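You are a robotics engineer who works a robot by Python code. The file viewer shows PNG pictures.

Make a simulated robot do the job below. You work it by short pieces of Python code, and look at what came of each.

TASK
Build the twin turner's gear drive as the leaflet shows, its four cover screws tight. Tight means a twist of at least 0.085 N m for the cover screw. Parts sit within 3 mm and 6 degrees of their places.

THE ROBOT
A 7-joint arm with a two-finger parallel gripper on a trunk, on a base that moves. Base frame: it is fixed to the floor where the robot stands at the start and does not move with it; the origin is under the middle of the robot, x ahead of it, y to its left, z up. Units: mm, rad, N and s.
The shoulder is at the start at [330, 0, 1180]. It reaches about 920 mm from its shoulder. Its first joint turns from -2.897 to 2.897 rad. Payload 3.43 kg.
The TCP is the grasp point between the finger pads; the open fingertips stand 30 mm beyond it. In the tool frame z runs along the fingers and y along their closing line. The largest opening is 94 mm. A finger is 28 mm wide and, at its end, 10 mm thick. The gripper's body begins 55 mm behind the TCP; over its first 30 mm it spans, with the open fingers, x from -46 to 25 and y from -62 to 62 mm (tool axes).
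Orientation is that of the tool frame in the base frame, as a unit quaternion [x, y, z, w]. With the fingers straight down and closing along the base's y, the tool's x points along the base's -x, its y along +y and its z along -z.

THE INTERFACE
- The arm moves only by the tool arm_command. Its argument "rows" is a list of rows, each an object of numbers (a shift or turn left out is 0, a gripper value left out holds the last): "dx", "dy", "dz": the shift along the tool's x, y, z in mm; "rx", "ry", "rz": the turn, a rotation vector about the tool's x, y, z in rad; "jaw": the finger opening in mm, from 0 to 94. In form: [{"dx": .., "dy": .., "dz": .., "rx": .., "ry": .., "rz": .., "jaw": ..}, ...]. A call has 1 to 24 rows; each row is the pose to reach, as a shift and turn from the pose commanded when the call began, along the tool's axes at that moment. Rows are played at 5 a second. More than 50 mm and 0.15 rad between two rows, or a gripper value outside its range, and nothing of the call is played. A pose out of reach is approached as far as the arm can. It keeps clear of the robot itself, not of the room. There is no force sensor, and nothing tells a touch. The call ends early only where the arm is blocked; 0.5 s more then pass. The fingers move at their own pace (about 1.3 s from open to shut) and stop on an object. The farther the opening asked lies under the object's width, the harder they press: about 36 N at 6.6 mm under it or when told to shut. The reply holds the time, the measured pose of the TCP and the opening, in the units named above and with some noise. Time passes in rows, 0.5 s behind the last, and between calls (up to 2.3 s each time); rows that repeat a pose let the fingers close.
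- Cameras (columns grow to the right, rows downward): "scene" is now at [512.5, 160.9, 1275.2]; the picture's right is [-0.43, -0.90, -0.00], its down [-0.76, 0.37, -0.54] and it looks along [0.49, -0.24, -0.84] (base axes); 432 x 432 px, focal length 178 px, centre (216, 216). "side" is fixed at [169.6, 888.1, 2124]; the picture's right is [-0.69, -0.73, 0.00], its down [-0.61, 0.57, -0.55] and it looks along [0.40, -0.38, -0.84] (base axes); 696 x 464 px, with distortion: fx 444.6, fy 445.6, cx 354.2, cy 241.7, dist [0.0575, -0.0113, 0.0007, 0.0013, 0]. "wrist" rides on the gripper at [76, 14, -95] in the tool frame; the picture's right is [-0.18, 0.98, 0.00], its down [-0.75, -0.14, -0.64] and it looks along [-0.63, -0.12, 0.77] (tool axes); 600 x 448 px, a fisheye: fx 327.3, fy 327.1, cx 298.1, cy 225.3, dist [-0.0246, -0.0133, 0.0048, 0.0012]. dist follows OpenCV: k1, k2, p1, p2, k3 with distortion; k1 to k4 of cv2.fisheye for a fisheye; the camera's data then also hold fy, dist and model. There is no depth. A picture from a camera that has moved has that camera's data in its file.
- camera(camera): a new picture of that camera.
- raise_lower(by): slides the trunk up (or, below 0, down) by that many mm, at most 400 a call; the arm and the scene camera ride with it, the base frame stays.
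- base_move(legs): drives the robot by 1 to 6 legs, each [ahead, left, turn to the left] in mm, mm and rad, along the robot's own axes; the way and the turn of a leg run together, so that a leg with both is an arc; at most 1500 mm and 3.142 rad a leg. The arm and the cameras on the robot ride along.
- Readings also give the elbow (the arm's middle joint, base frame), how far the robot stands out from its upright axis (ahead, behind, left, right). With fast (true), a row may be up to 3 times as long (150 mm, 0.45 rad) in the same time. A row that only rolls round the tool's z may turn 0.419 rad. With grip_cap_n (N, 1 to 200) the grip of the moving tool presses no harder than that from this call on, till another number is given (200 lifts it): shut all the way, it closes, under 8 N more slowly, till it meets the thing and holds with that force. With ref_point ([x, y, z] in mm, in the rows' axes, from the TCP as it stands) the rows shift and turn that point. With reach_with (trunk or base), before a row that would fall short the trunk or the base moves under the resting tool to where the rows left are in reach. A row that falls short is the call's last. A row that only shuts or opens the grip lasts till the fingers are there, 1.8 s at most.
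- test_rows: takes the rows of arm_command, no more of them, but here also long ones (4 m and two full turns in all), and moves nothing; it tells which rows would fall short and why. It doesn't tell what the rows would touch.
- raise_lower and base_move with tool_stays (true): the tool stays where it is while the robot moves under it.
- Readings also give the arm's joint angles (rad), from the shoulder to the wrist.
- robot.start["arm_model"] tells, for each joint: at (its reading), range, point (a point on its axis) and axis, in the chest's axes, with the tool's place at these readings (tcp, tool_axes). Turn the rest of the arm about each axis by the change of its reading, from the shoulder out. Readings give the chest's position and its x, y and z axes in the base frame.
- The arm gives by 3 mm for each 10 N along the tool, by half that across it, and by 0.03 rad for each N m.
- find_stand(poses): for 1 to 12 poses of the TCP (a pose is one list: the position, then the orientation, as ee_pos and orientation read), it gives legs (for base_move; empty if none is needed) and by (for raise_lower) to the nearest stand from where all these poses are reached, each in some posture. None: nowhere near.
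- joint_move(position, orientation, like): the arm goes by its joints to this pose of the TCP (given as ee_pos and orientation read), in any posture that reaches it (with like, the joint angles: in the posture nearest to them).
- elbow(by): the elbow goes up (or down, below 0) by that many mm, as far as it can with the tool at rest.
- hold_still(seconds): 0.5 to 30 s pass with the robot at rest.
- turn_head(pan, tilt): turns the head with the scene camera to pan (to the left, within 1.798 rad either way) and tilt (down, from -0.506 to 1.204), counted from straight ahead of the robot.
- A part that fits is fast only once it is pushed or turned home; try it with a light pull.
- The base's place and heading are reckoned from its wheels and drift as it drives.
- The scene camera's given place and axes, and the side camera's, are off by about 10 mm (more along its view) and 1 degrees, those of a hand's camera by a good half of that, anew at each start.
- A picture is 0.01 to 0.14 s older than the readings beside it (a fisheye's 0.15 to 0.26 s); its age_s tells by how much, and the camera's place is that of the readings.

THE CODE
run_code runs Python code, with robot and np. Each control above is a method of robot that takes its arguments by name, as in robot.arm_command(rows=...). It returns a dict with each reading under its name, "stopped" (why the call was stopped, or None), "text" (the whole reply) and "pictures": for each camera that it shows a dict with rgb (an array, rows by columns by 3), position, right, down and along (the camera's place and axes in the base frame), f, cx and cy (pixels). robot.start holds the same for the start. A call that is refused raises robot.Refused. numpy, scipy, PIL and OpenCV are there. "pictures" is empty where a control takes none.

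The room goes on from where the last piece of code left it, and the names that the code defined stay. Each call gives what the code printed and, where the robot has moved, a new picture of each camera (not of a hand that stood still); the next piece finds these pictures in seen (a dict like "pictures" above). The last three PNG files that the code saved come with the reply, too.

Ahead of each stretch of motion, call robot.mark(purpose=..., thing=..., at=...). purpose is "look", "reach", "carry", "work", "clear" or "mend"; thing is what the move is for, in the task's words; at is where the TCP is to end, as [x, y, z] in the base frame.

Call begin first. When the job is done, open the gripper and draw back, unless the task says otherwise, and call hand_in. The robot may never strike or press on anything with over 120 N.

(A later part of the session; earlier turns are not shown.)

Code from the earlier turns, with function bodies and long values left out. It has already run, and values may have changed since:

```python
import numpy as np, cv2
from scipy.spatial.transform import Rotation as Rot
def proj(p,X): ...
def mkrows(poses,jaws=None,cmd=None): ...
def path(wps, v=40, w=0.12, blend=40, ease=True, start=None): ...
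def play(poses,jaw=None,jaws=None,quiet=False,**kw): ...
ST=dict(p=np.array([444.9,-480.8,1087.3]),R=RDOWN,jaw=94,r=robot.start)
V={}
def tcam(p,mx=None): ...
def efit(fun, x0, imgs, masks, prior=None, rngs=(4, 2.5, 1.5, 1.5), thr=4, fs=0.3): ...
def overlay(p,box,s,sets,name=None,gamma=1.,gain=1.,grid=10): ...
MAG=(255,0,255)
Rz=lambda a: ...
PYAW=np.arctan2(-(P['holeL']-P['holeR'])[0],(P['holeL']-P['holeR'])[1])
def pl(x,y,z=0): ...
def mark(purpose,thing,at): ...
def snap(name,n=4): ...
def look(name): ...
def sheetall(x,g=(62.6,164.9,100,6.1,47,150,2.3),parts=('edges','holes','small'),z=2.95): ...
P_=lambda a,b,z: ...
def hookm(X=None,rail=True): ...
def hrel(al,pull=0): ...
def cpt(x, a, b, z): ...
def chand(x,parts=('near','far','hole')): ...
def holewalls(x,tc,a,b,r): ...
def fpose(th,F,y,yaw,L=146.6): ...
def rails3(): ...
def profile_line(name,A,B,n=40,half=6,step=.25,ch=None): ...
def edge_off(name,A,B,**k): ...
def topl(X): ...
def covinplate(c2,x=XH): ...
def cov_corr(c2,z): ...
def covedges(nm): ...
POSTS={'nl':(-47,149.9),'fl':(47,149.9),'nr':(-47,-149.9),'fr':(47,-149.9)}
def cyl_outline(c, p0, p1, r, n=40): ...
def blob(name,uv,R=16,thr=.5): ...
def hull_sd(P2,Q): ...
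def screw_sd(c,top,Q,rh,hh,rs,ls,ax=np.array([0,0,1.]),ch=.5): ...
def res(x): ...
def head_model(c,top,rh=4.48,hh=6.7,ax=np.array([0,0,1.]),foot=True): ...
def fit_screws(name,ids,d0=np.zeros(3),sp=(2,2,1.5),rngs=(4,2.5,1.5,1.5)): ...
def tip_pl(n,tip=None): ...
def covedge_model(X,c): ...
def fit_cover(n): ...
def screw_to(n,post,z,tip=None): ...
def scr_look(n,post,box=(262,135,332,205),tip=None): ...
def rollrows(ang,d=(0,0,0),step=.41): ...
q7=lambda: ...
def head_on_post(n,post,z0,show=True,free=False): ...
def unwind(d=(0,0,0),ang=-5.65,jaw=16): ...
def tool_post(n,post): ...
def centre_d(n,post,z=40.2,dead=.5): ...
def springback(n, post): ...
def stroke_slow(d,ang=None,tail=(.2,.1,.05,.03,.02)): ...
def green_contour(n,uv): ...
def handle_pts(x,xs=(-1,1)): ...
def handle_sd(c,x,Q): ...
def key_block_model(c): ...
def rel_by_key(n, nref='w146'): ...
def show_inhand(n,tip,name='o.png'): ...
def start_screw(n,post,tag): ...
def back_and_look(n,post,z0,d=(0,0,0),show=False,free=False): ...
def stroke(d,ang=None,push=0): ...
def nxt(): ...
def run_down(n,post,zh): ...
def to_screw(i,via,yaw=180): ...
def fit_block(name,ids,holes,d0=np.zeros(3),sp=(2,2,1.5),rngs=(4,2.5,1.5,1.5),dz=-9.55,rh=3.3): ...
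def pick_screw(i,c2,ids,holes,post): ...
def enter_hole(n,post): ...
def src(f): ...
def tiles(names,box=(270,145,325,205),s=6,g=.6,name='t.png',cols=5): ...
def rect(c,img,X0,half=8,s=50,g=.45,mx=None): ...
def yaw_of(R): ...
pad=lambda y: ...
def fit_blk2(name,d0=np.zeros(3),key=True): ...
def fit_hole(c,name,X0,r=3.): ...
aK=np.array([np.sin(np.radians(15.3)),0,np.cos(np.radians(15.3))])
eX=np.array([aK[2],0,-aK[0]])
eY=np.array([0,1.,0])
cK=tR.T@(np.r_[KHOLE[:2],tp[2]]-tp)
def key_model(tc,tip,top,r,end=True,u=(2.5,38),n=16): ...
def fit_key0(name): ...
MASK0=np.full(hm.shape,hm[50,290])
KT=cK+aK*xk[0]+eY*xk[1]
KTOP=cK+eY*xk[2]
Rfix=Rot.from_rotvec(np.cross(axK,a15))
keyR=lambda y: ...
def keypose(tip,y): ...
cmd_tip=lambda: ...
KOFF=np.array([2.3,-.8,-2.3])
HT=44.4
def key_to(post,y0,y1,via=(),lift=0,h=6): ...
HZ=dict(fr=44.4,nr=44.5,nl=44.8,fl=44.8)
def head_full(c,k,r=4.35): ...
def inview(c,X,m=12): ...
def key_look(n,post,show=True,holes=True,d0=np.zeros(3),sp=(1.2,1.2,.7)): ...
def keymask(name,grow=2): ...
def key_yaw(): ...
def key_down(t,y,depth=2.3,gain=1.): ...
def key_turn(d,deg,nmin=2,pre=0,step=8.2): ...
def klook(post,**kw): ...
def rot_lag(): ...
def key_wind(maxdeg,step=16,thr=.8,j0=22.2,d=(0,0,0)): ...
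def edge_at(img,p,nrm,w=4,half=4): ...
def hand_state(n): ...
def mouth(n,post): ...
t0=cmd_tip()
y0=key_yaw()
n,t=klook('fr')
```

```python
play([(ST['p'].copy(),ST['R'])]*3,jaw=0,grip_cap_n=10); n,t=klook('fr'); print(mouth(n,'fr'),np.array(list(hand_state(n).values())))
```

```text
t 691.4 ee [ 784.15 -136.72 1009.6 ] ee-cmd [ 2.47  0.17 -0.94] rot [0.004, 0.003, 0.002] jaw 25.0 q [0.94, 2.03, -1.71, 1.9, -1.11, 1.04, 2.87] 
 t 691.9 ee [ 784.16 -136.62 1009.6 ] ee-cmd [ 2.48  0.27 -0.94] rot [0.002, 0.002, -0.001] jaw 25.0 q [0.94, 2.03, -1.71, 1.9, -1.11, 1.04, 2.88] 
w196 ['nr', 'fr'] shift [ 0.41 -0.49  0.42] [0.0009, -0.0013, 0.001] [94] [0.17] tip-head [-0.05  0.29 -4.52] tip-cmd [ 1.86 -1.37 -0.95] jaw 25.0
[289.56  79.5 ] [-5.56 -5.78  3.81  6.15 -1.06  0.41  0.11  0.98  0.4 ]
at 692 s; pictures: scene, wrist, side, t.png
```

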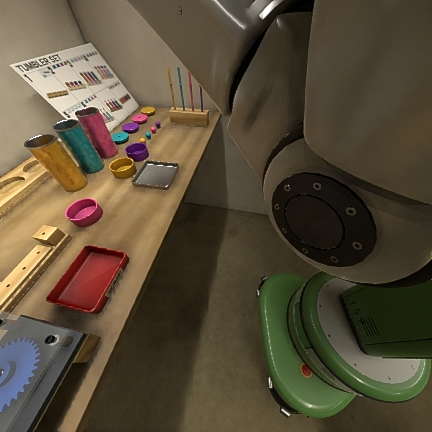

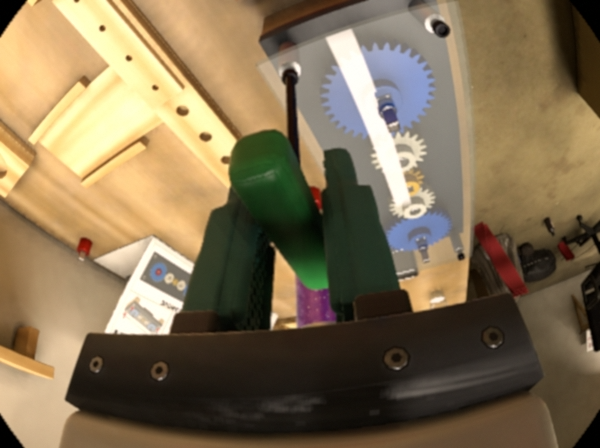

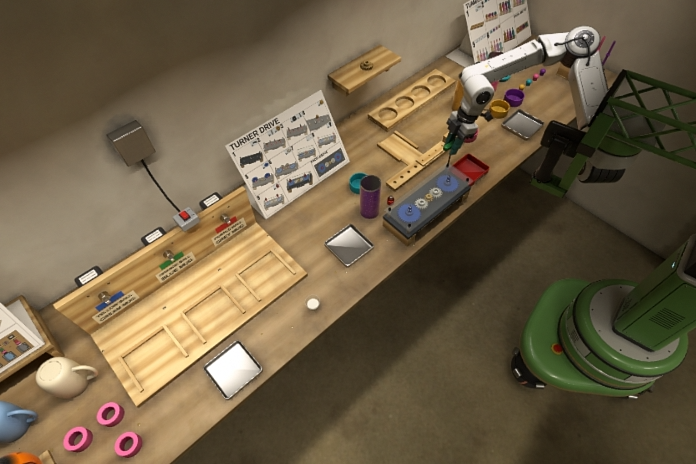

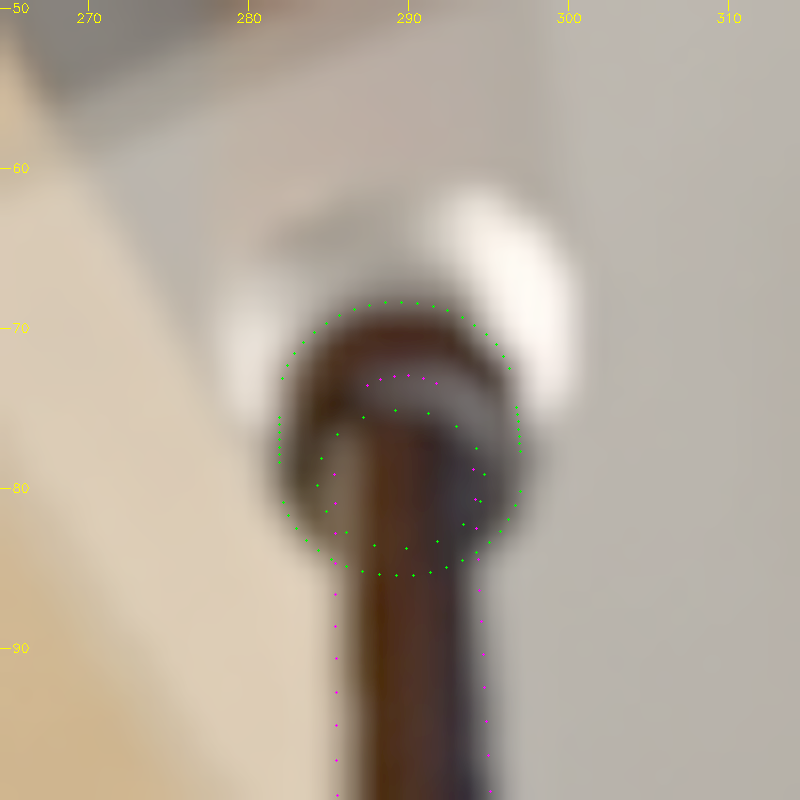

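```python
play([(ST['p'].copy(),ST['R'])]*3,jaw=0,grip_cap_n=200); n,t=klook('fr'); print(mouth(n,'fr'),np.array(list(hand_state(n).values())))
```

```text
t 692.7 ee [ 784.35 -136.73 1009.5 ] ee-cmd [ 2.67  0.16 -1.04] rot [0.003, 0.005, -0.003] jaw 21.4 q [0.94, 2.03, -1.71, 1.9, -1.1, 1.04, 2.88] 
 t 693.2 ee [ 784.35 -136.73 1009.7 ] ee-cmd [ 2.67  0.16 -0.84] rot [0.001, 0.007, -0.001] jaw 21.5 q [0.94, 2.03, -1.71, 1.9, -1.1, 1.04, 2.88] 
w197 ['nr', 'fr'] shift [ 0.28 -0.53  0.51] [0.0009, -0.0014, 0.0003] [94] [0.23] tip-head [-0.35  0.19 -4.3 ] tip-cmd [ 1.56 -1.46 -0.74] jaw 21.5
[289.18  79.63] [ 0.24  1.69  2.38  0.34  1.48  0.15 -0.24  0.16 -0.06]
at 693 s; pictures: scene, wrist, side, t.png
```

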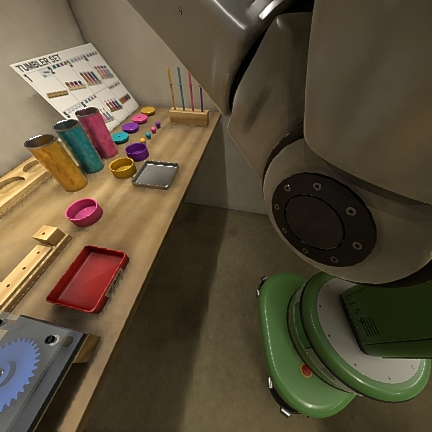

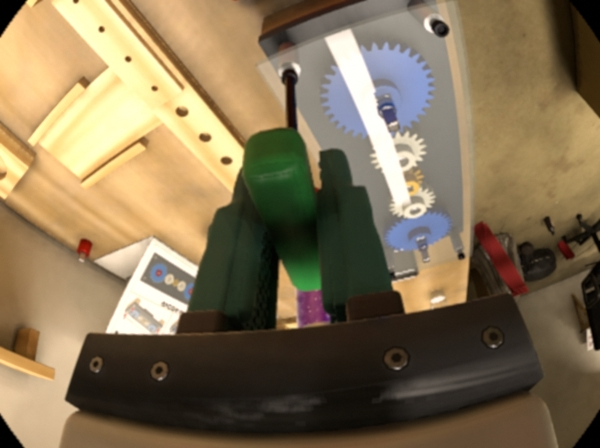

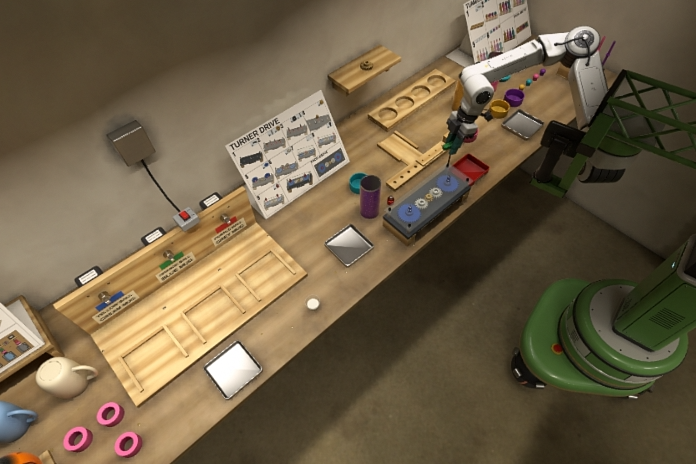

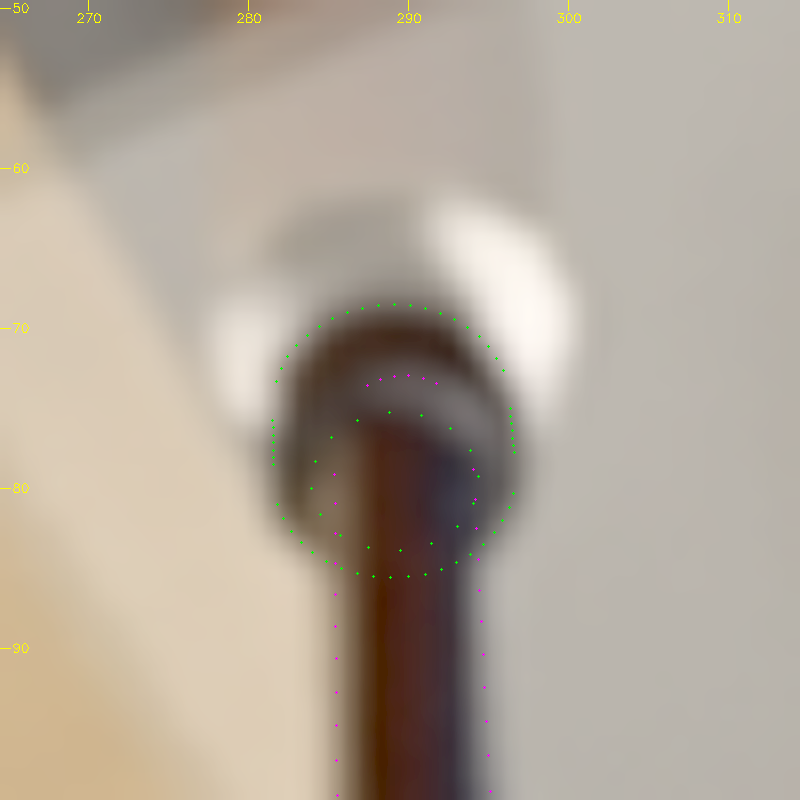

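```python
def key_to(post,y0,y1,via=(),lift=0,h=13,w=.145):
    tg=pl(*POSTS[post],HZ[post]+h)-KOFF; mark('carry','hex key',keypose(pl(*POSTS[post],HT-4),y1)[0])
    pts=[cmd_tip()+[0,0,lift]]+[np.array(v,float) for v in via]+[tg+[0,0,14],tg]
    s=np.r_[0,np.cumsum(np.linalg.norm(np.diff(pts[:-1],axis=0),axis=1))]; s=np.r_[s/s[-1],1]
    P=[keypose(cmd_tip()+[0,0,5],y0),keypose(cmd_tip()+[0,0,12],y0)]
    P+=path([keypose(p,y0+(y1-y0)*u) for p,u in zip(pts,s)],v=42,w=w,blend=14,start=P[-1])
    print(len(P),np.round([topl(p+R.apply(KT))[0] for p,R in P],0).tolist()); print([round(yaw_of(R*Rfix.inv())%360) for p,R in P]); txt=robot.test_rows(rows=mkrows(P[:24]))['text']; print(txt)
    return P,'every row' in txt
KOFF=np.array([2.2,-1.3,-2.])
P,ok=key_to('nl',key_yaw(),265.5,via=[pl(30,-100,78),pl(0,0,80),pl(-30,100,78)],lift=26,w=.26)
```

```text
18 [[45.0, -148.0, 46.0], [45.0, -148.0, 53.0], [43.0, -142.0, 68.0], [36.0, -119.0, 74.0], [29.0, -96.0, 78.0], [22.0, -73.0, 79.0], [15.0, -50.0, 79.0], [8.0, -27.0, 79.0], [1.0, -4.0, 80.0], [-6.0, 20.0, 80.0], [-13.0, 43.0, 79.0], [-20.0, 66.0, 79.0], [-27.0, 89.0, 78.0], [-35.0, 112.0, 77.0], [-43.0, 135.0, 75.0], [-49.0, 149.0, 72.0], [-49.0, 151.0, 61.0], [-49.0, 151.0, 60.0]]
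[75, 75, 79, 94, 108, 123, 138, 152, 167, 182, 196, 211, 226, 240, 255, 265, 266, 266]
would fall short: row 16 (row 16: the arm would meet the robot's body; short by 8.0 mm and 3.229 rad; another posture of the arm reaches the last pose; with reach_with the robot looks for a place from which the rows are in reach)
at 693 s; pictures: scene, wrist, side
```

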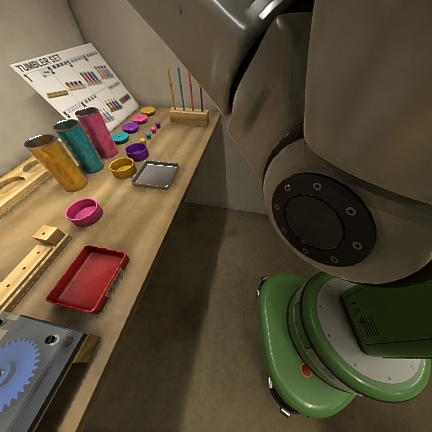

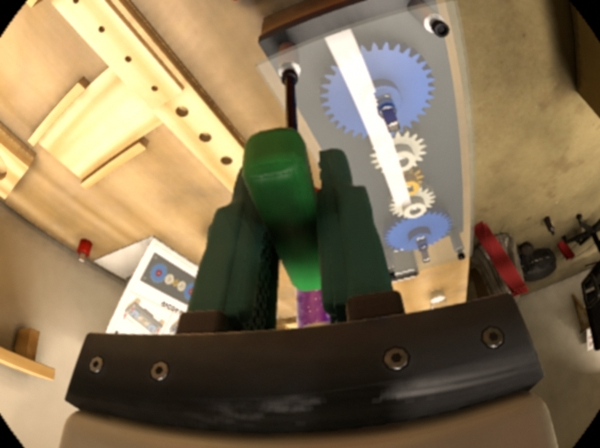

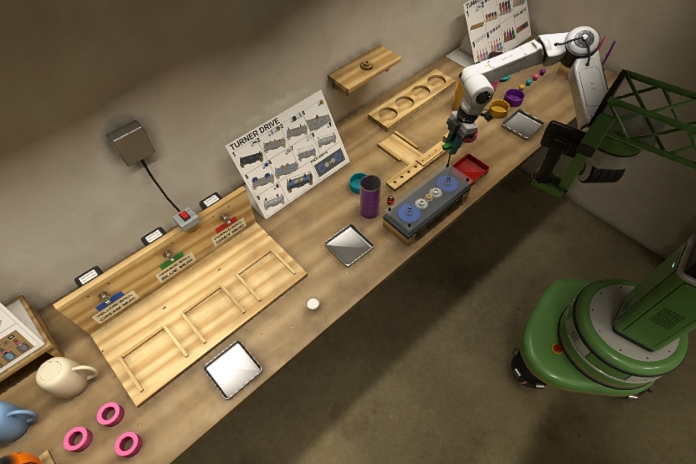

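```python
play(P,jaw=0,fast=True); n=nxt(); look(n); snap(n,10)
def fit_tip(n,show=True):
    global KT,KTOP
    tc=tcam(V[n]); T0=KT.copy(); P0=KTOP.copy()
    f=lambda x:[(tc,*key_model(tc,T0+eX*x[0]+eY*x[1],P0+eY*x[2],x[3],u=(3,34)))]
    x,info=efit(f,np.array([0,0,0,2.5]),[V[n]['f32']],[MASK0],prior=lambda x:(x-[0,0,0,2.5])/[2,2,.7,.2],rngs=(3,2,1.5,1.2)); print('tip change',np.round(x,2),info['n'],info['med'])
    if show: overlay(tc,(265,50,315,110),14,[(proj(tc,f(x)[0][1]),MAG)],name='o.png',grid=10,gamma=.6)
    return x
xt=fit_tip(n); t=key_look(n,'nl'); print(np.array(list(hand_state(n).values())))
```

```text
t 697.2 ee [ 696.95  162.19 1027.3 ] ee-cmd [ 4.9  -2.16 -2.2 ] rot [0.004, -0.002, -0.001] jaw 21.5 q [-0.2, 1.83, -1.68, 1.06, -1.3, 1.87, -0.05] 
 t 697.7 ee [ 697.04  162.09 1027.4 ] ee-cmd [ 5.   -2.26 -2.1 ] rot [0.006, -0.001, -0.001] jaw 21.5 q [-0.2, 1.83, -1.68, 1.06, -1.3, 1.87, -0.05] 
tip change [-0.91 -0.48  0.48  2.55] [38] [0.09]
w198 ['nl', 'fl'] shift [-1.58  0.24  0.9 ] [-0.0033, -0.0005, -0.002] [106] [0.18] tip-head [ 1.82 -1.53 14.36] tip-cmd [ 3.99 -2.85 -0.64] jaw 21.5
[ 0.26  0.84  2.36  0.3   1.01 -0.29 -0.24 -0.33 -0.01]
at 698 s; pictures: scene, wrist, side, o.png, t.png
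```

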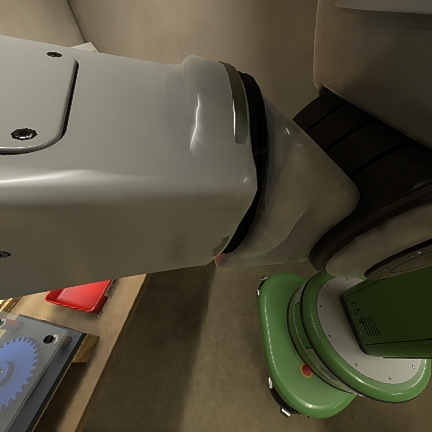

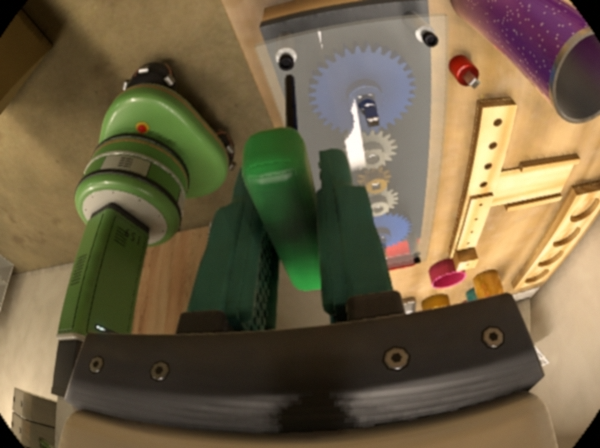

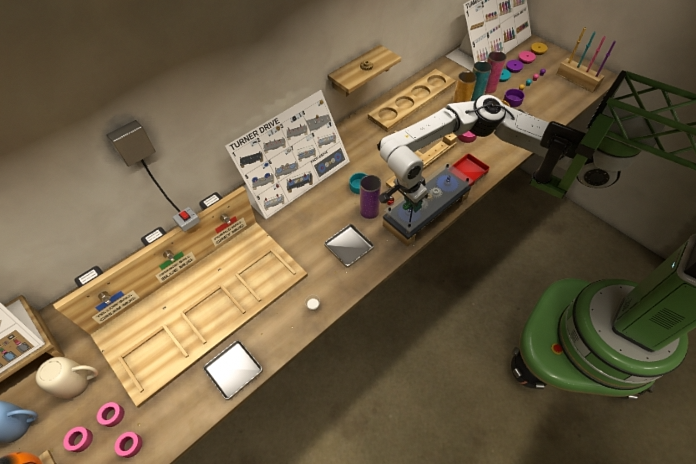

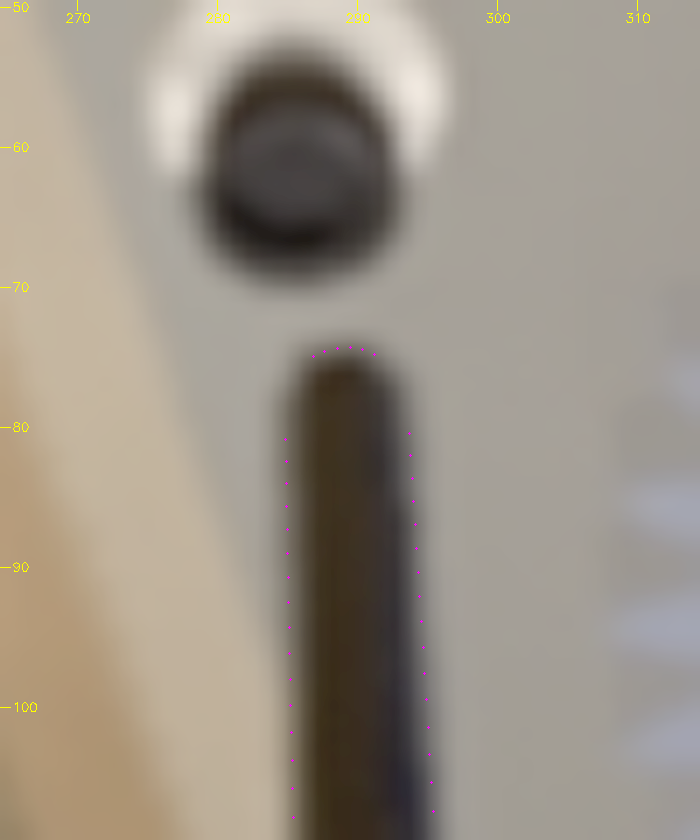

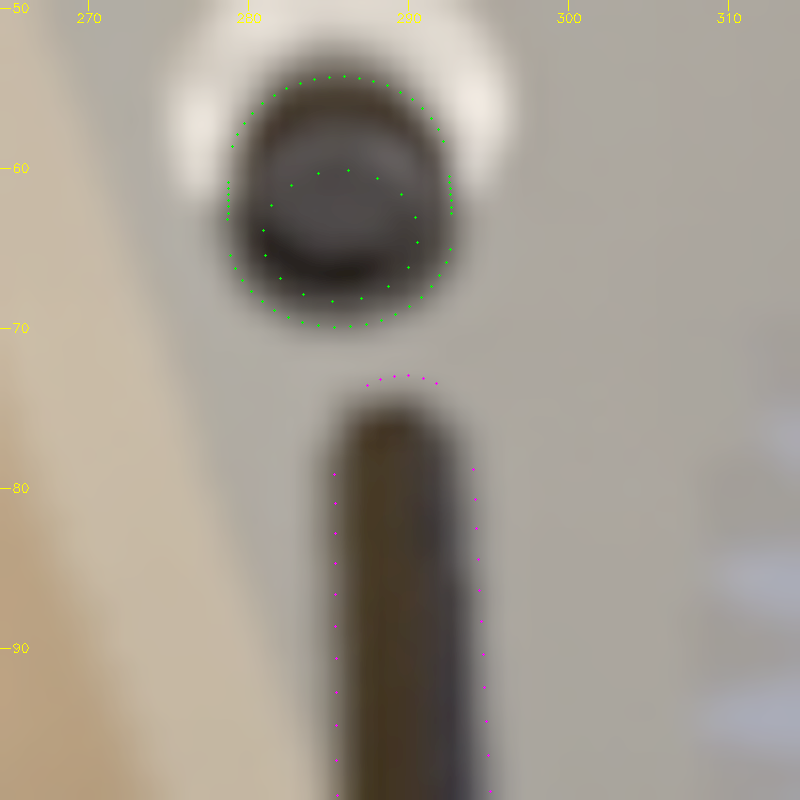

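```python
KT=KT+eX*xt[0]+eY*xt[1]; KTOP=KTOP+eY*xt[2]+eX*(-1.1)
cp=np.array(tcam(V[n])['position']); ray=(KT-cp)/np.linalg.norm(KT-cp); KT=KT-ray*.8/(ray@aK); print(KT)
t=key_look(n,'nl',show=False)
key_down(t,265.5,depth=.6); n,t=klook('nl'); print(mouth(n,'nl'),proj(tcam(V[n]),[KT])[0])
```

```text
[ 27.63   0.55 103.58]
w198 ['nl', 'fl'] shift [-1.58  0.24  0.9 ] [-0.0033, -0.0005, -0.002] [106] [0.18] tip-head [ 1.38 -1.97 15.16] tip-cmd [ 3.99 -2.85 -0.64] jaw 21.5
 t 698.8 ee [ 693.89  166.67 1012.5 ] ee-cmd [ 3.2   0.33 -1.24] rot [0.006, -0.001, -0.001] jaw 21.5 q [-0.2, 1.81, -1.69, 1.06, -1.31, 1.85, -0.04] 
 t 699.3 ee [ 693.79  166.67 1012.7 ] ee-cmd [ 3.1   0.33 -1.04] rot [0.006, -0.001, -0.001] jaw 21.5 q [-0.2, 1.81, -1.69, 1.06, -1.31, 1.85, -0.04] 
w199 ['nl', 'fl'] shift [-1.16 -1.03  1.12] [-0.0061, 0.0008, 0.0017] [96] [0.15] tip-head [-0.23  0.69  0.75] tip-cmd [ 3.78 -2.16  0.7 ] jaw 21.5
[289.85  77.89] [289.19  77.62]
at 699 s; pictures: scene, wrist, side, t.png
```

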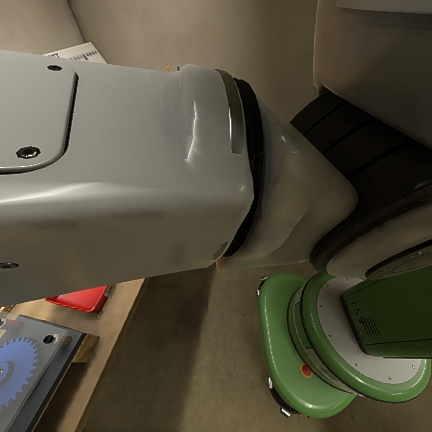

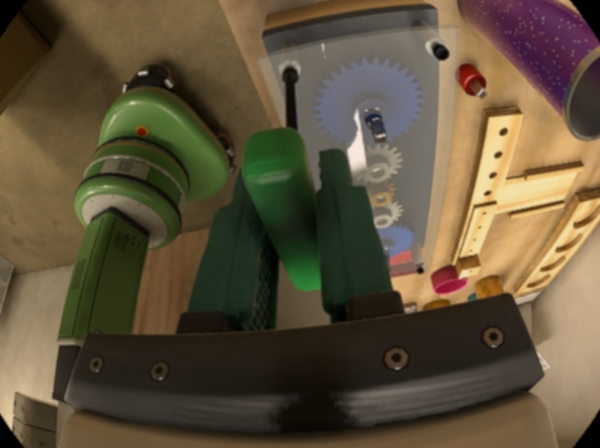

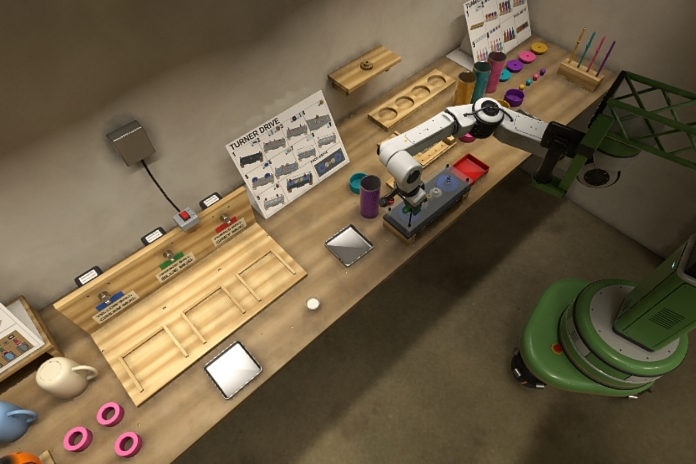

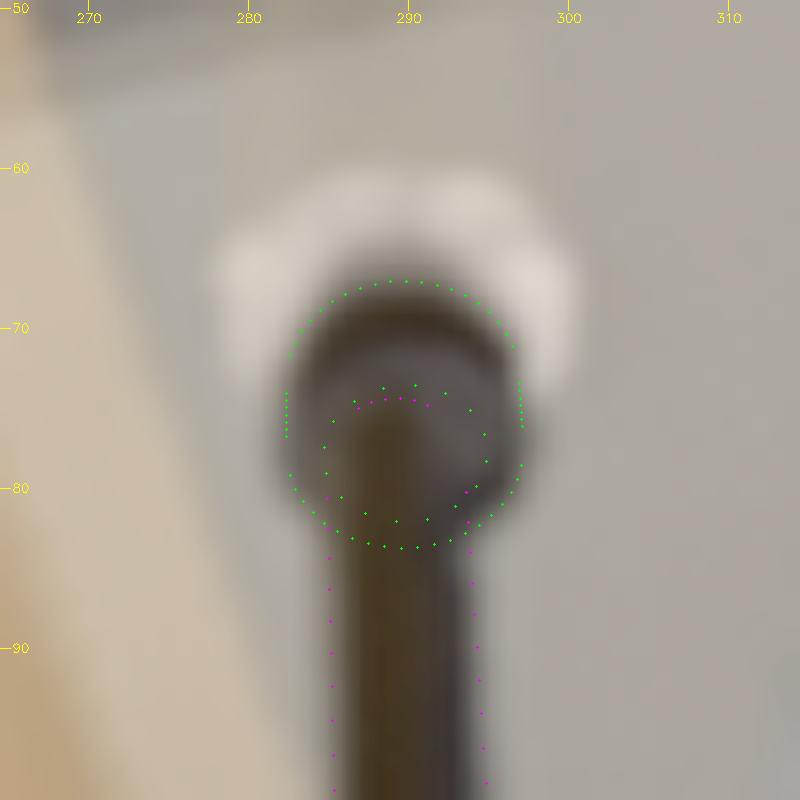

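```python
mark('work','cover screw',ST['p']+[0,0,-5])
def key_press(d,dz=-5.8,cap=10):
    t0=cmd_tip(); y0=key_yaw(); d=Rz(PYAW)@np.array([d[0],d[1],0.])
    play([keypose(t0+d+[0,0,dz*s],y0) for s in(.25,.65,1)],jaw=0,grip_cap_n=cap,quiet=True)
key_press((.2,-.4)); n,t=klook('nl'); print(mouth(n,'nl'),np.array(list(hand_state(n).values())))
```

```text
t 700.9 ee [ 693.96  166.06 1010.2 ] ee-cmd [3.07 0.12 2.26] rot [0.006, 0.007, -0.005] jaw 22.1 q [-0.21, 1.8, -1.69, 1.05, -1.31, 1.85, -0.05] 
w200 ['nl', 'fl'] shift [-1.12  0.42  1.64] [-0.0048, -0.0003, 0.0018] [85] [0.13] tip-head [-0.72  2.09 -1.69] tip-cmd [ 3.11 -0.35  4.07] jaw 22.1
[291.35  81.56] [-6.31  0.53  4.45 -0.77  4.28  1.22  1.15  1.02  1.14]
at 701 s; pictures: scene, wrist, side, t.png
```

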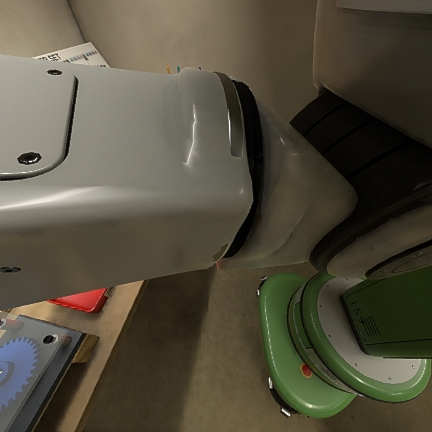

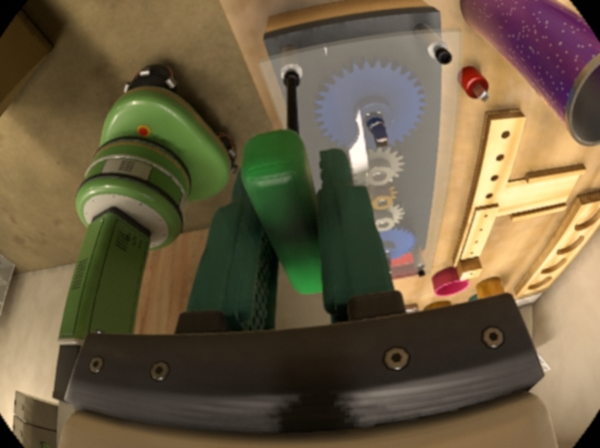

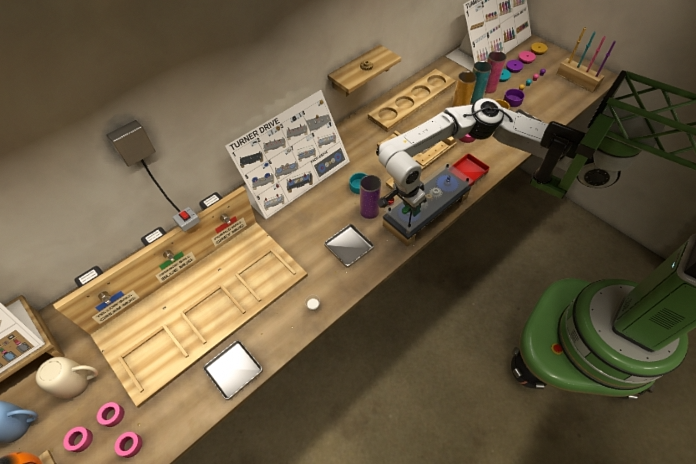

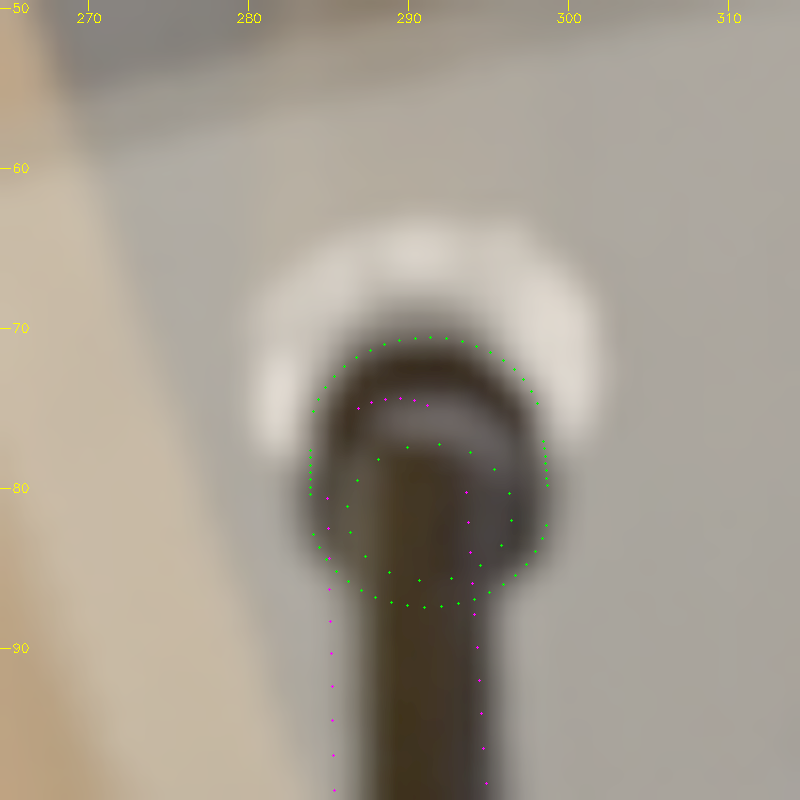

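```python
def key_steps(post,N,step=16,d=(0,0,0),thr=.7,j0=22.2,show=True):
    for i in range(N):
        t0=cmd_tip(); y0=key_yaw(); dd=Rz(PYAW)@np.array(d,float) if i==0 else np.zeros(3)
        play([keypose(t0+dd,y0-step*u) for u in(.5,1)],jaw=0)
        n=nxt(); snap(n,4); t=key_look(n,post,show=show); print('    yaw',round(key_yaw()%360),'mouth',mouth(n,post),np.array(list(hand_state(n).values())))
        if ST['r']['grip_width']>j0+thr or ST['r']['stopped']: break
    return n,t
n,t=key_steps('nl',2,d=(.5,-1.,1.0))
```

```text
t 701.6 ee [ 695.58  164.67 1010.  ] ee-cmd [ 4.05 -0.11  1.06] rot [0.006, 0.002, -0.0] jaw 22.1 q [-0.19, 1.79, -1.69, 1.03, -1.26, 1.84, 0.21] 
w201 ['nl', 'fl'] shift [-0.31  2.06  0.3 ] [0.0031, 0.0035, 0.0067] [65] [0.57] tip-head [ 1.37  3.5  -3.06] tip-cmd [4.73 2.03 1.7 ] jaw 22.1
    yaw 250 mouth [290.28  85.37] [-0.8   5.59  5.26 -1.03  4.85 -0.56 -0.39 -0.23 -0.15]
 t 702.5 ee [ 695.26  164.19 1008.8 ] ee-cmd [ 3.61 -0.4  -0.14] rot [0.001, 0.009, 0.002] jaw 22.1 q [-0.17, 1.78, -1.68, 1.02, -1.21, 1.82, 0.46] 
w202 ['nl'] shift [-1.49 -1.19 -0.41] [-0.0015, 0.0021, -0.0002] [39] [0.28] tip-head [-0.47 -0.77 -4.37] tip-cmd [ 2.83 -2.2   0.39] jaw 22.1
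    yaw 234 mouth [288.87  79.95] [-0.29 -1.54 -2.25 -4.88  4.51 -1.28 -1.53  0.48 -0.87]
at 702 s; pictures: scene, wrist, side, t.png
```

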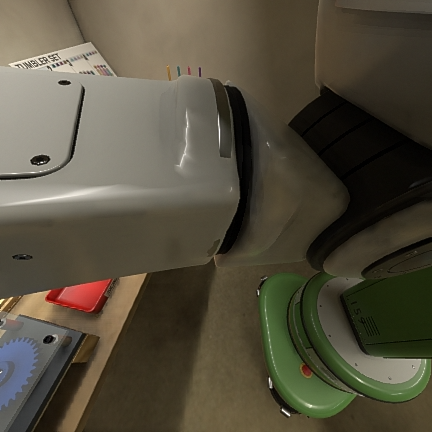

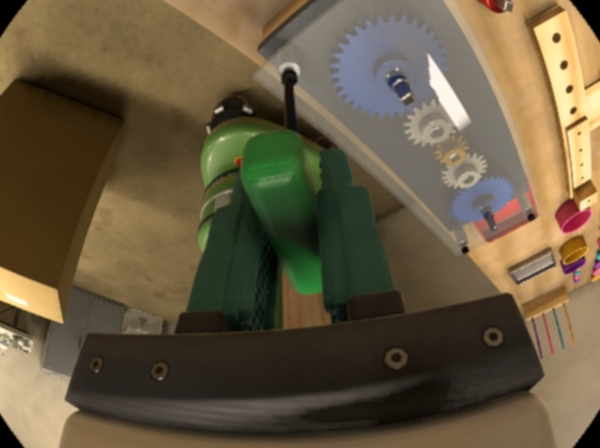

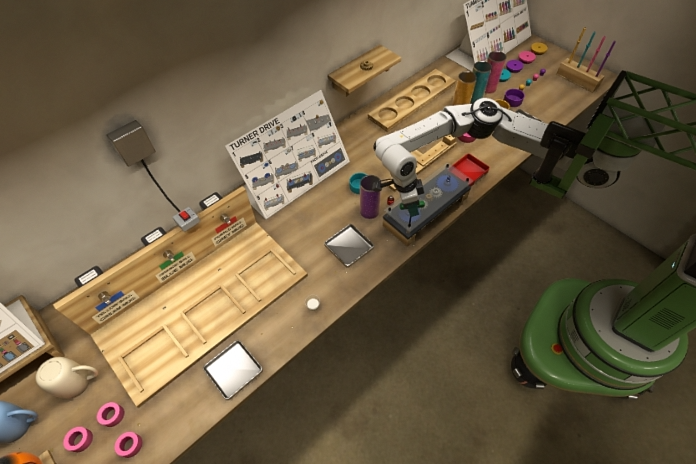

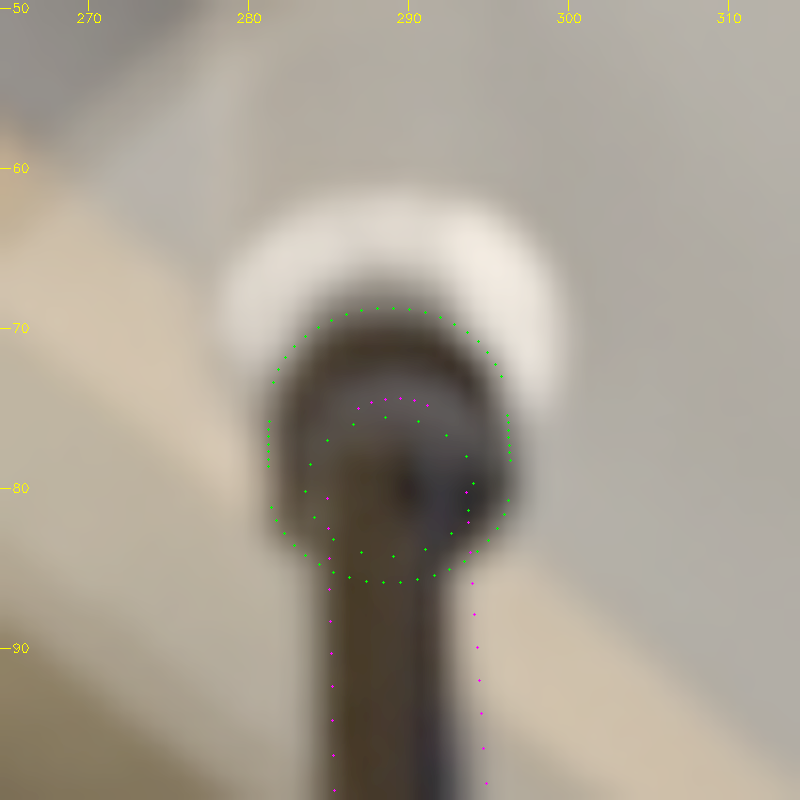

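```python
from scipy.optimize import brentq
KA=np.c_[eX,eY,aK]   # key axes in the tool frame
def rbox_contour(cpos,h,r,nphi=720):
    Cn=np.array([[i,j,k] for i in(-1,1) for j in(-1,1) for k in(-1,1)])*(np.array(h)-r); d=-cpos/np.linalg.norm(cpos); e1=np.cross(d,[0,1,0]); e1/=np.linalg.norm(e1); e2=np.cross(d,e1); out=[]; 
    for ph in np.linspace(0,2*np.pi,nphi,endpoint=False):
        u=np.cos(ph)*e1+np.sin(ph)*e2; nn=lambda a:np.cos(a)*u-np.sin(a)*d
        a=brentq(lambda a:((Cn-cpos)@nn(a)).max()+r,0,1.2); nv=nn(a); i=((Cn-cpos)@nv).argmax(); out.append((i,nv))
    Ci=[];Nn=[]
    for k in range(nphi):
        i,nv=out[k]; j,nw=out[(k+1)%nphi]
        if k%12==0: Ci.append(Cn[i]/(np.array(h)-r)); Nn.append(nv)
        if i!=j:
            m=int(np.linalg.norm(Cn[i]-Cn[j])/1.6)
            for s in (np.arange(m)+.5)/m: Ci.append((Cn[i]*(1-s)+Cn[j]*s)/(np.array(h)-r)); Nn.append(nv)
    return np.array(Ci),np.array(Nn)
HD=np.array([38.6,8.5,9.0,5.35])
cpl=KA.T@(cp-cK); HC,HN=rbox_contour(cpl,HD[:3],HD[3]); HTg=np.cross(HN,HC*(HD[:3]-HD[3])-cpl); HTg/=np.linalg.norm(HTg,axis=1)[:,None]
def keyT(x): return cK+KA@x[:3], KA@Rot.from_rotvec(x[3:6]).as_matrix()
def handle_model(x,hd=None):
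    hd=HD if hd is None else hd; o,M=keyT(x); return (HC*(hd[:3]-hd[3])+hd[3]*HN)@M.T+o, HTg@M.T
MH=np.zeros((448,600),bool); MH[183:,312:]=True; MH[300:]=True; MH[:131,284:298]=True
def shaft_model(tc,x,end=False,u=(12,38),r=2.52):
    o,M=keyT(x); return key_model(tc,o+M@[KS[0],KS[1],KS[2]],o+M@[KS[0],KS[1],0],r,end=end,u=u,n=14)
# joint calibration on the two free-hanging pictures
KS=np.array([0,0,107.5]); NN=['w185s','w198']; tcs=[tcam(V[k]) for k in NN]
def f(z):
    global KS
    KS=np.array([0,0,z[16]]); out=[]
    for i,tc in enumerate(tcs): x=z[6*i:6*i+6]; out+=[(tc,*handle_model(x,z[12:16])),(tc,*shaft_model(tc,x,True,(3,36)))]
    return out
z0=np.r_[0,0,0,0,0,0,-1,0,0,0,0,0,HD,107.5]; sg=np.r_[[.4,1,1,.02,.006,.02],[2,1,2,.02,.02,.02],1,.3,1,1,2]
z,info=efit(f,z0.copy(),[V[k]['f32'] for k in NN for _ in(0,1)],[MH,MASK0]*2,prior=lambda z:(z-z0)/sg,rngs=(5,3,2,1.5))
np.set_printoptions(precision=3,suppress=True); print(z[:6],z[6:12],z[12:],info['n'],info['med'])
overlay(tcs[1],(225,60,345,305),4,[(proj(tcs[1],np.vstack([q[1] for q in f(z)[2:]])),MAG)],name='o.png',grid=20,gamma=.7)
```

```text
[ 0.388 -0.62   2.3   -0.009 -0.001  0.   ] [-0.547 -0.684  1.855 -0.006  0.002  0.   ] [ 39.348   8.871  10.344   6.27  105.157] [82, 34, 96, 34] [0.22, 0.13, 0.19, 0.08]
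at 702 s; pictures: o.png
```

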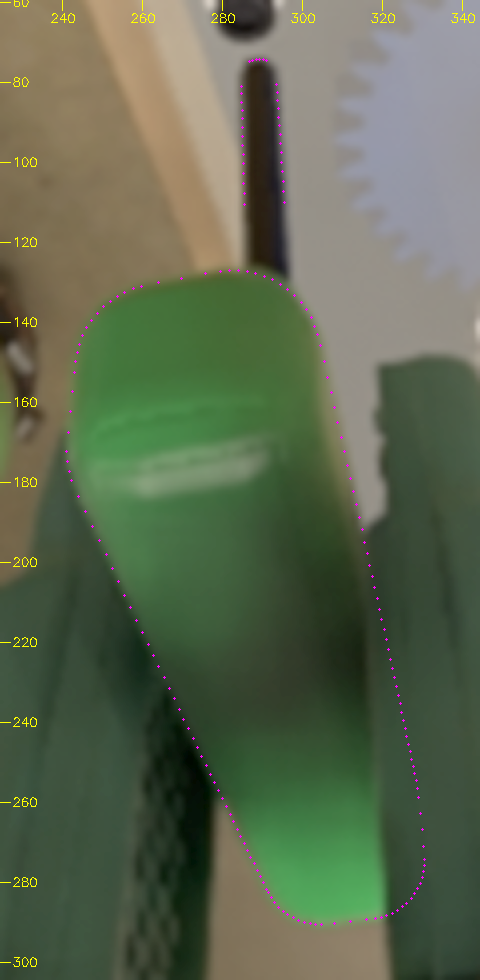

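```python
HD=z[12:16].copy(); KS=np.array([0,0,z[16]]); XK=z[6:12].copy()
def fit_hk(n,x0=None,show=False,end=False):
    x0=XK if x0 is None else x0; tc=tcam(V[n])
    f=lambda x:[(tc,*handle_model(x)),(tc,*shaft_model(tc,x,end,(3,36) if end else (13,38)))]
    x,info=efit(f,x0.copy(),[V[n]['f32']]*2,[MH,MASK0],prior=lambda x:(x-x0)/[2,.5,2,.03,.03,.1],rngs=(6,4,2.5,1.5))
    o,M=keyT(x); tip=o+M@KS
    print(n,'slide',np.round(x[:3],2),'rot deg',np.round(np.degrees(x[3:]),2),'tip',np.round(KA.T@(tip-cK),2),info['n'],info['med'],'sd',np.round(info['sd'][[0,2]],2),np.round(np.degrees(info['sd'][4:]),2))
    if show: overlay(tc,(225,60,345,305),4,[(proj(tc,np.vstack([q[1] for q in f(x)])),MAG)],name='o.png',grid=20,gamma=.7)
    return x,tip
snap('w202',10)
for k in ('w186s','w188','w189','w190','w191','w192','w193','w194','w197','w198','w199','w200','w201','w202'): x,tip=fit_hk(k,show=(k=='w202'))
```

```text
w186s slide [ 0.37 -0.76  2.42] rot deg [-0.66  0.33 -0.04] tip [  0.98   0.45 107.57] [92, 28] [0.17, 0.26] sd [0.12 0.12] [0.11 0.05]
w188 slide [ 0.42 -0.65  2.17] rot deg [-0.51  0.01 -0.22] tip [  0.44   0.29 107.33] [92, 28] [0.18, 0.17] sd [0.12 0.12] [0.12 0.05]
w189 slide [ 0.51 -0.69  2.05] rot deg [-0.51 -0.02 -0.08] tip [  0.47   0.24 107.21] [88, 28] [0.21, 0.21] sd [0.13 0.13] [0.13 0.06]
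w190 slide [ 1.13 -0.44  1.46] rot deg [-0.22  0.24 -0.27] tip [  1.56  -0.05 106.61] [79, 28] [0.17, 0.18] sd [0.18 0.18] [0.18 0.06]
w191 slide [ 0.66 -0.66  2.14] rot deg [-0.69  0.27 -0.01] tip [  1.15   0.61 107.29] [82, 28] [0.12, 0.08] sd [0.1 0.1] [0.11 0.05]
w192 slide [ 0.72 -0.62  2.15] rot deg [-1.02  0.35  0.01] tip [  1.36   1.26 107.29] [80, 28] [0.13, 0.1] sd [0.11 0.11] [0.12 0.06]
w193 slide [ 0.72 -0.42  1.03] rot deg [ 0.02 -2.02 -2.05] tip [ -2.99  -0.4  106.12] [79, 28] [0.15, 0.19] sd [0.1  0.11] [0.14 0.06]
w194 slide [ 0.41 -0.61  1.78] rot deg [-0.45 -0.91 -1.78] tip [ -1.25   0.25 106.92] [79, 28] [0.19, 0.14] sd [0.11 0.12] [0.13 0.08]
w197 slide [-0.19 -0.54  1.48] rot deg [-0.37  0.37  0.13] tip [  0.5    0.14 106.63] [82, 28] [0.2, 0.19] sd [0.11 0.11] [0.13 0.06]
w198 slide [-0.27 -0.63  1.67] rot deg [-0.4   0.52  0.15] tip [  0.68   0.1  106.82] [96, 28] [0.18, 0.11] sd [0.12 0.12] [0.12 0.06]
w199 slide [-0.35 -0.68  1.76] rot deg [-0.41  0.49  0.13] tip [  0.56   0.07 106.91] [97, 28] [0.2, 0.1] sd [0.12 0.12] [0.12 0.06]
w200 slide [-0.29 -0.59  0.39] rot deg [-0.76 -0.01 -0.04] tip [ -0.31   0.81 105.54] [99, 28] [0.23, 0.11] sd [0.12 0.12] [0.12 0.05]
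w201 slide [ 0.78 -0.43 -0.35] rot deg [-0.26  0.2   0.13] tip [  1.14   0.05 104.8 ] [87, 28] [0.19, 0.1] sd [0.13 0.12] [0.13 0.06]
w202 slide [-1.44 -1.05  1.27] rot deg [ 0.04 -0.95 -0.53] tip [ -3.18  -1.11 106.41] [84, 28] [0.21, 0.24] sd [0.15 0.14] [0.14 0.06]
at 702 s; pictures: o.png
```

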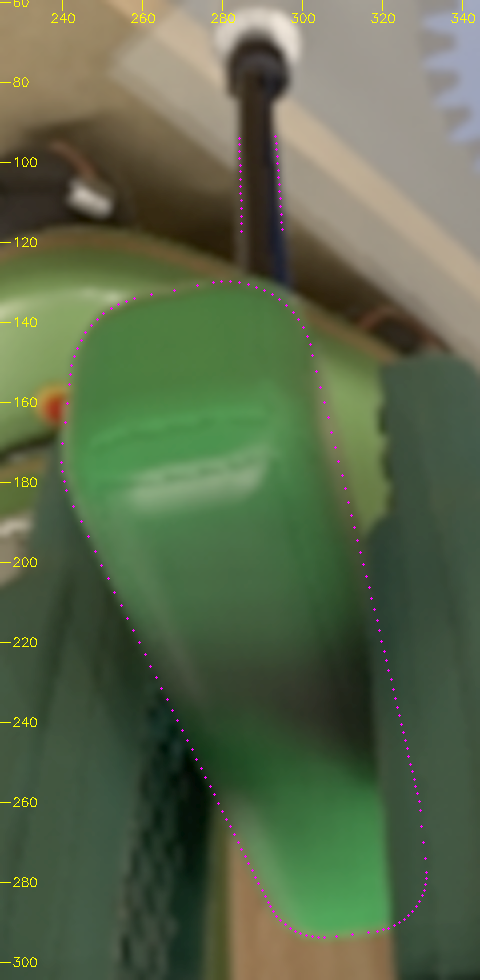

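```python
def key_steps(post,N,step=16,d=(0,0,0),thr=.7,j0=22.2,show=True):
    for i in range(N):
        t0=cmd_tip(); y0=key_yaw(); dd=Rz(PYAW)@np.array(d,float) if i==0 else np.zeros(3); m=int(np.ceil(step/8.3))
        if q7()+np.radians(step)*1.15>2.96: print('range end'); break
        play([keypose(t0+dd,y0-step*(u+1)/m) for u in range(m)],jaw=0)
        n=nxt(); snap(n,4); print('    yaw',round(key_yaw()%360),end=' '); fit_hk(n)
        if ST['r']['grip_width']>j0+thr or ST['r']['stopped']: break
    return n
n=key_steps('nl',3,d=(.3,0,-1.5)); n,t=klook('nl'); print(mouth(n,'nl')); fit_hk(n)
```

```text
t 703.5 ee [ 694.864  164.31  1009.9  ] ee-cmd [ 2.861 -0.058  2.456] rot [-0.001, 0.003, -0.0] jaw 22.1 q [-0.14, 1.77, -1.67, 1.05, -1.16, 1.78, 0.74] 
    yaw 218 w203 slide [-0.04 -0.69  0.25] rot deg [-0.35 -0.65 -0.36] tip [ -1.22  -0.05 105.4 ] [89, 28] [0.18, 0.34] sd [0.13 0.12] [0.13 0.06]
 t 704.2 ee [ 694.952  164.105 1007.4  ] ee-cmd [ 2.955 -0.042 -0.044] rot [-0.002, -0.002, -0.003] jaw 22.1 q [-0.1, 1.76, -1.67, 1.09, -1.13, 1.71, 1.02] 
    yaw 202 w204 slide [ 0.1  -0.39 -0.44] rot deg [-0.38  0.44  0.09] tip [  0.9    0.31 104.71] [83, 28] [0.16, 0.15] sd [0.14 0.13] [0.13 0.06]
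 t 705.0 ee [ 693.926  163.662 1007.2  ] ee-cmd [ 1.996 -0.275 -0.244] rot [0.002, -0.0, 0.008] jaw 22.1 q [-0.05, 1.76, -1.66, 1.15, -1.1, 1.63, 1.29] 
    yaw 186 w205 slide [-1.17 -1.17  0.87] rot deg [-0.88  0.21 -0.68] tip [ -0.77   0.44 106.02] [81, 28] [0.23, 0.13] sd [0.19 0.19] [0.17 0.06]
 t 705.5 ee [ 694.214  163.445 1007.2  ] ee-cmd [ 2.285 -0.491 -0.244] rot [0.002, 0.002, 0.004] jaw 22.1 q [-0.05, 1.76, -1.66, 1.15, -1.1, 1.63, 1.29] 
w206 ['nl'] shift [-1.97  0.66 -0.5 ] [0.0012, 0.0025, -0.0005] [38] [0.29] tip-head [-1.78  0.16 -7.03] tip-cmd [ 1.24 -1.25 -0.77] jaw 22.1
[289.426  80.784]
w206 slide [-0.51 -0.99  0.14] rot deg [-0.68  0.15 -1.09] tip [ -0.22   0.26 105.29] [79, 28] [0.2, 0.09] sd [0.21 0.2 ] [0.19 0.06]
at 705 s; pictures: scene, wrist, side, t.png
```

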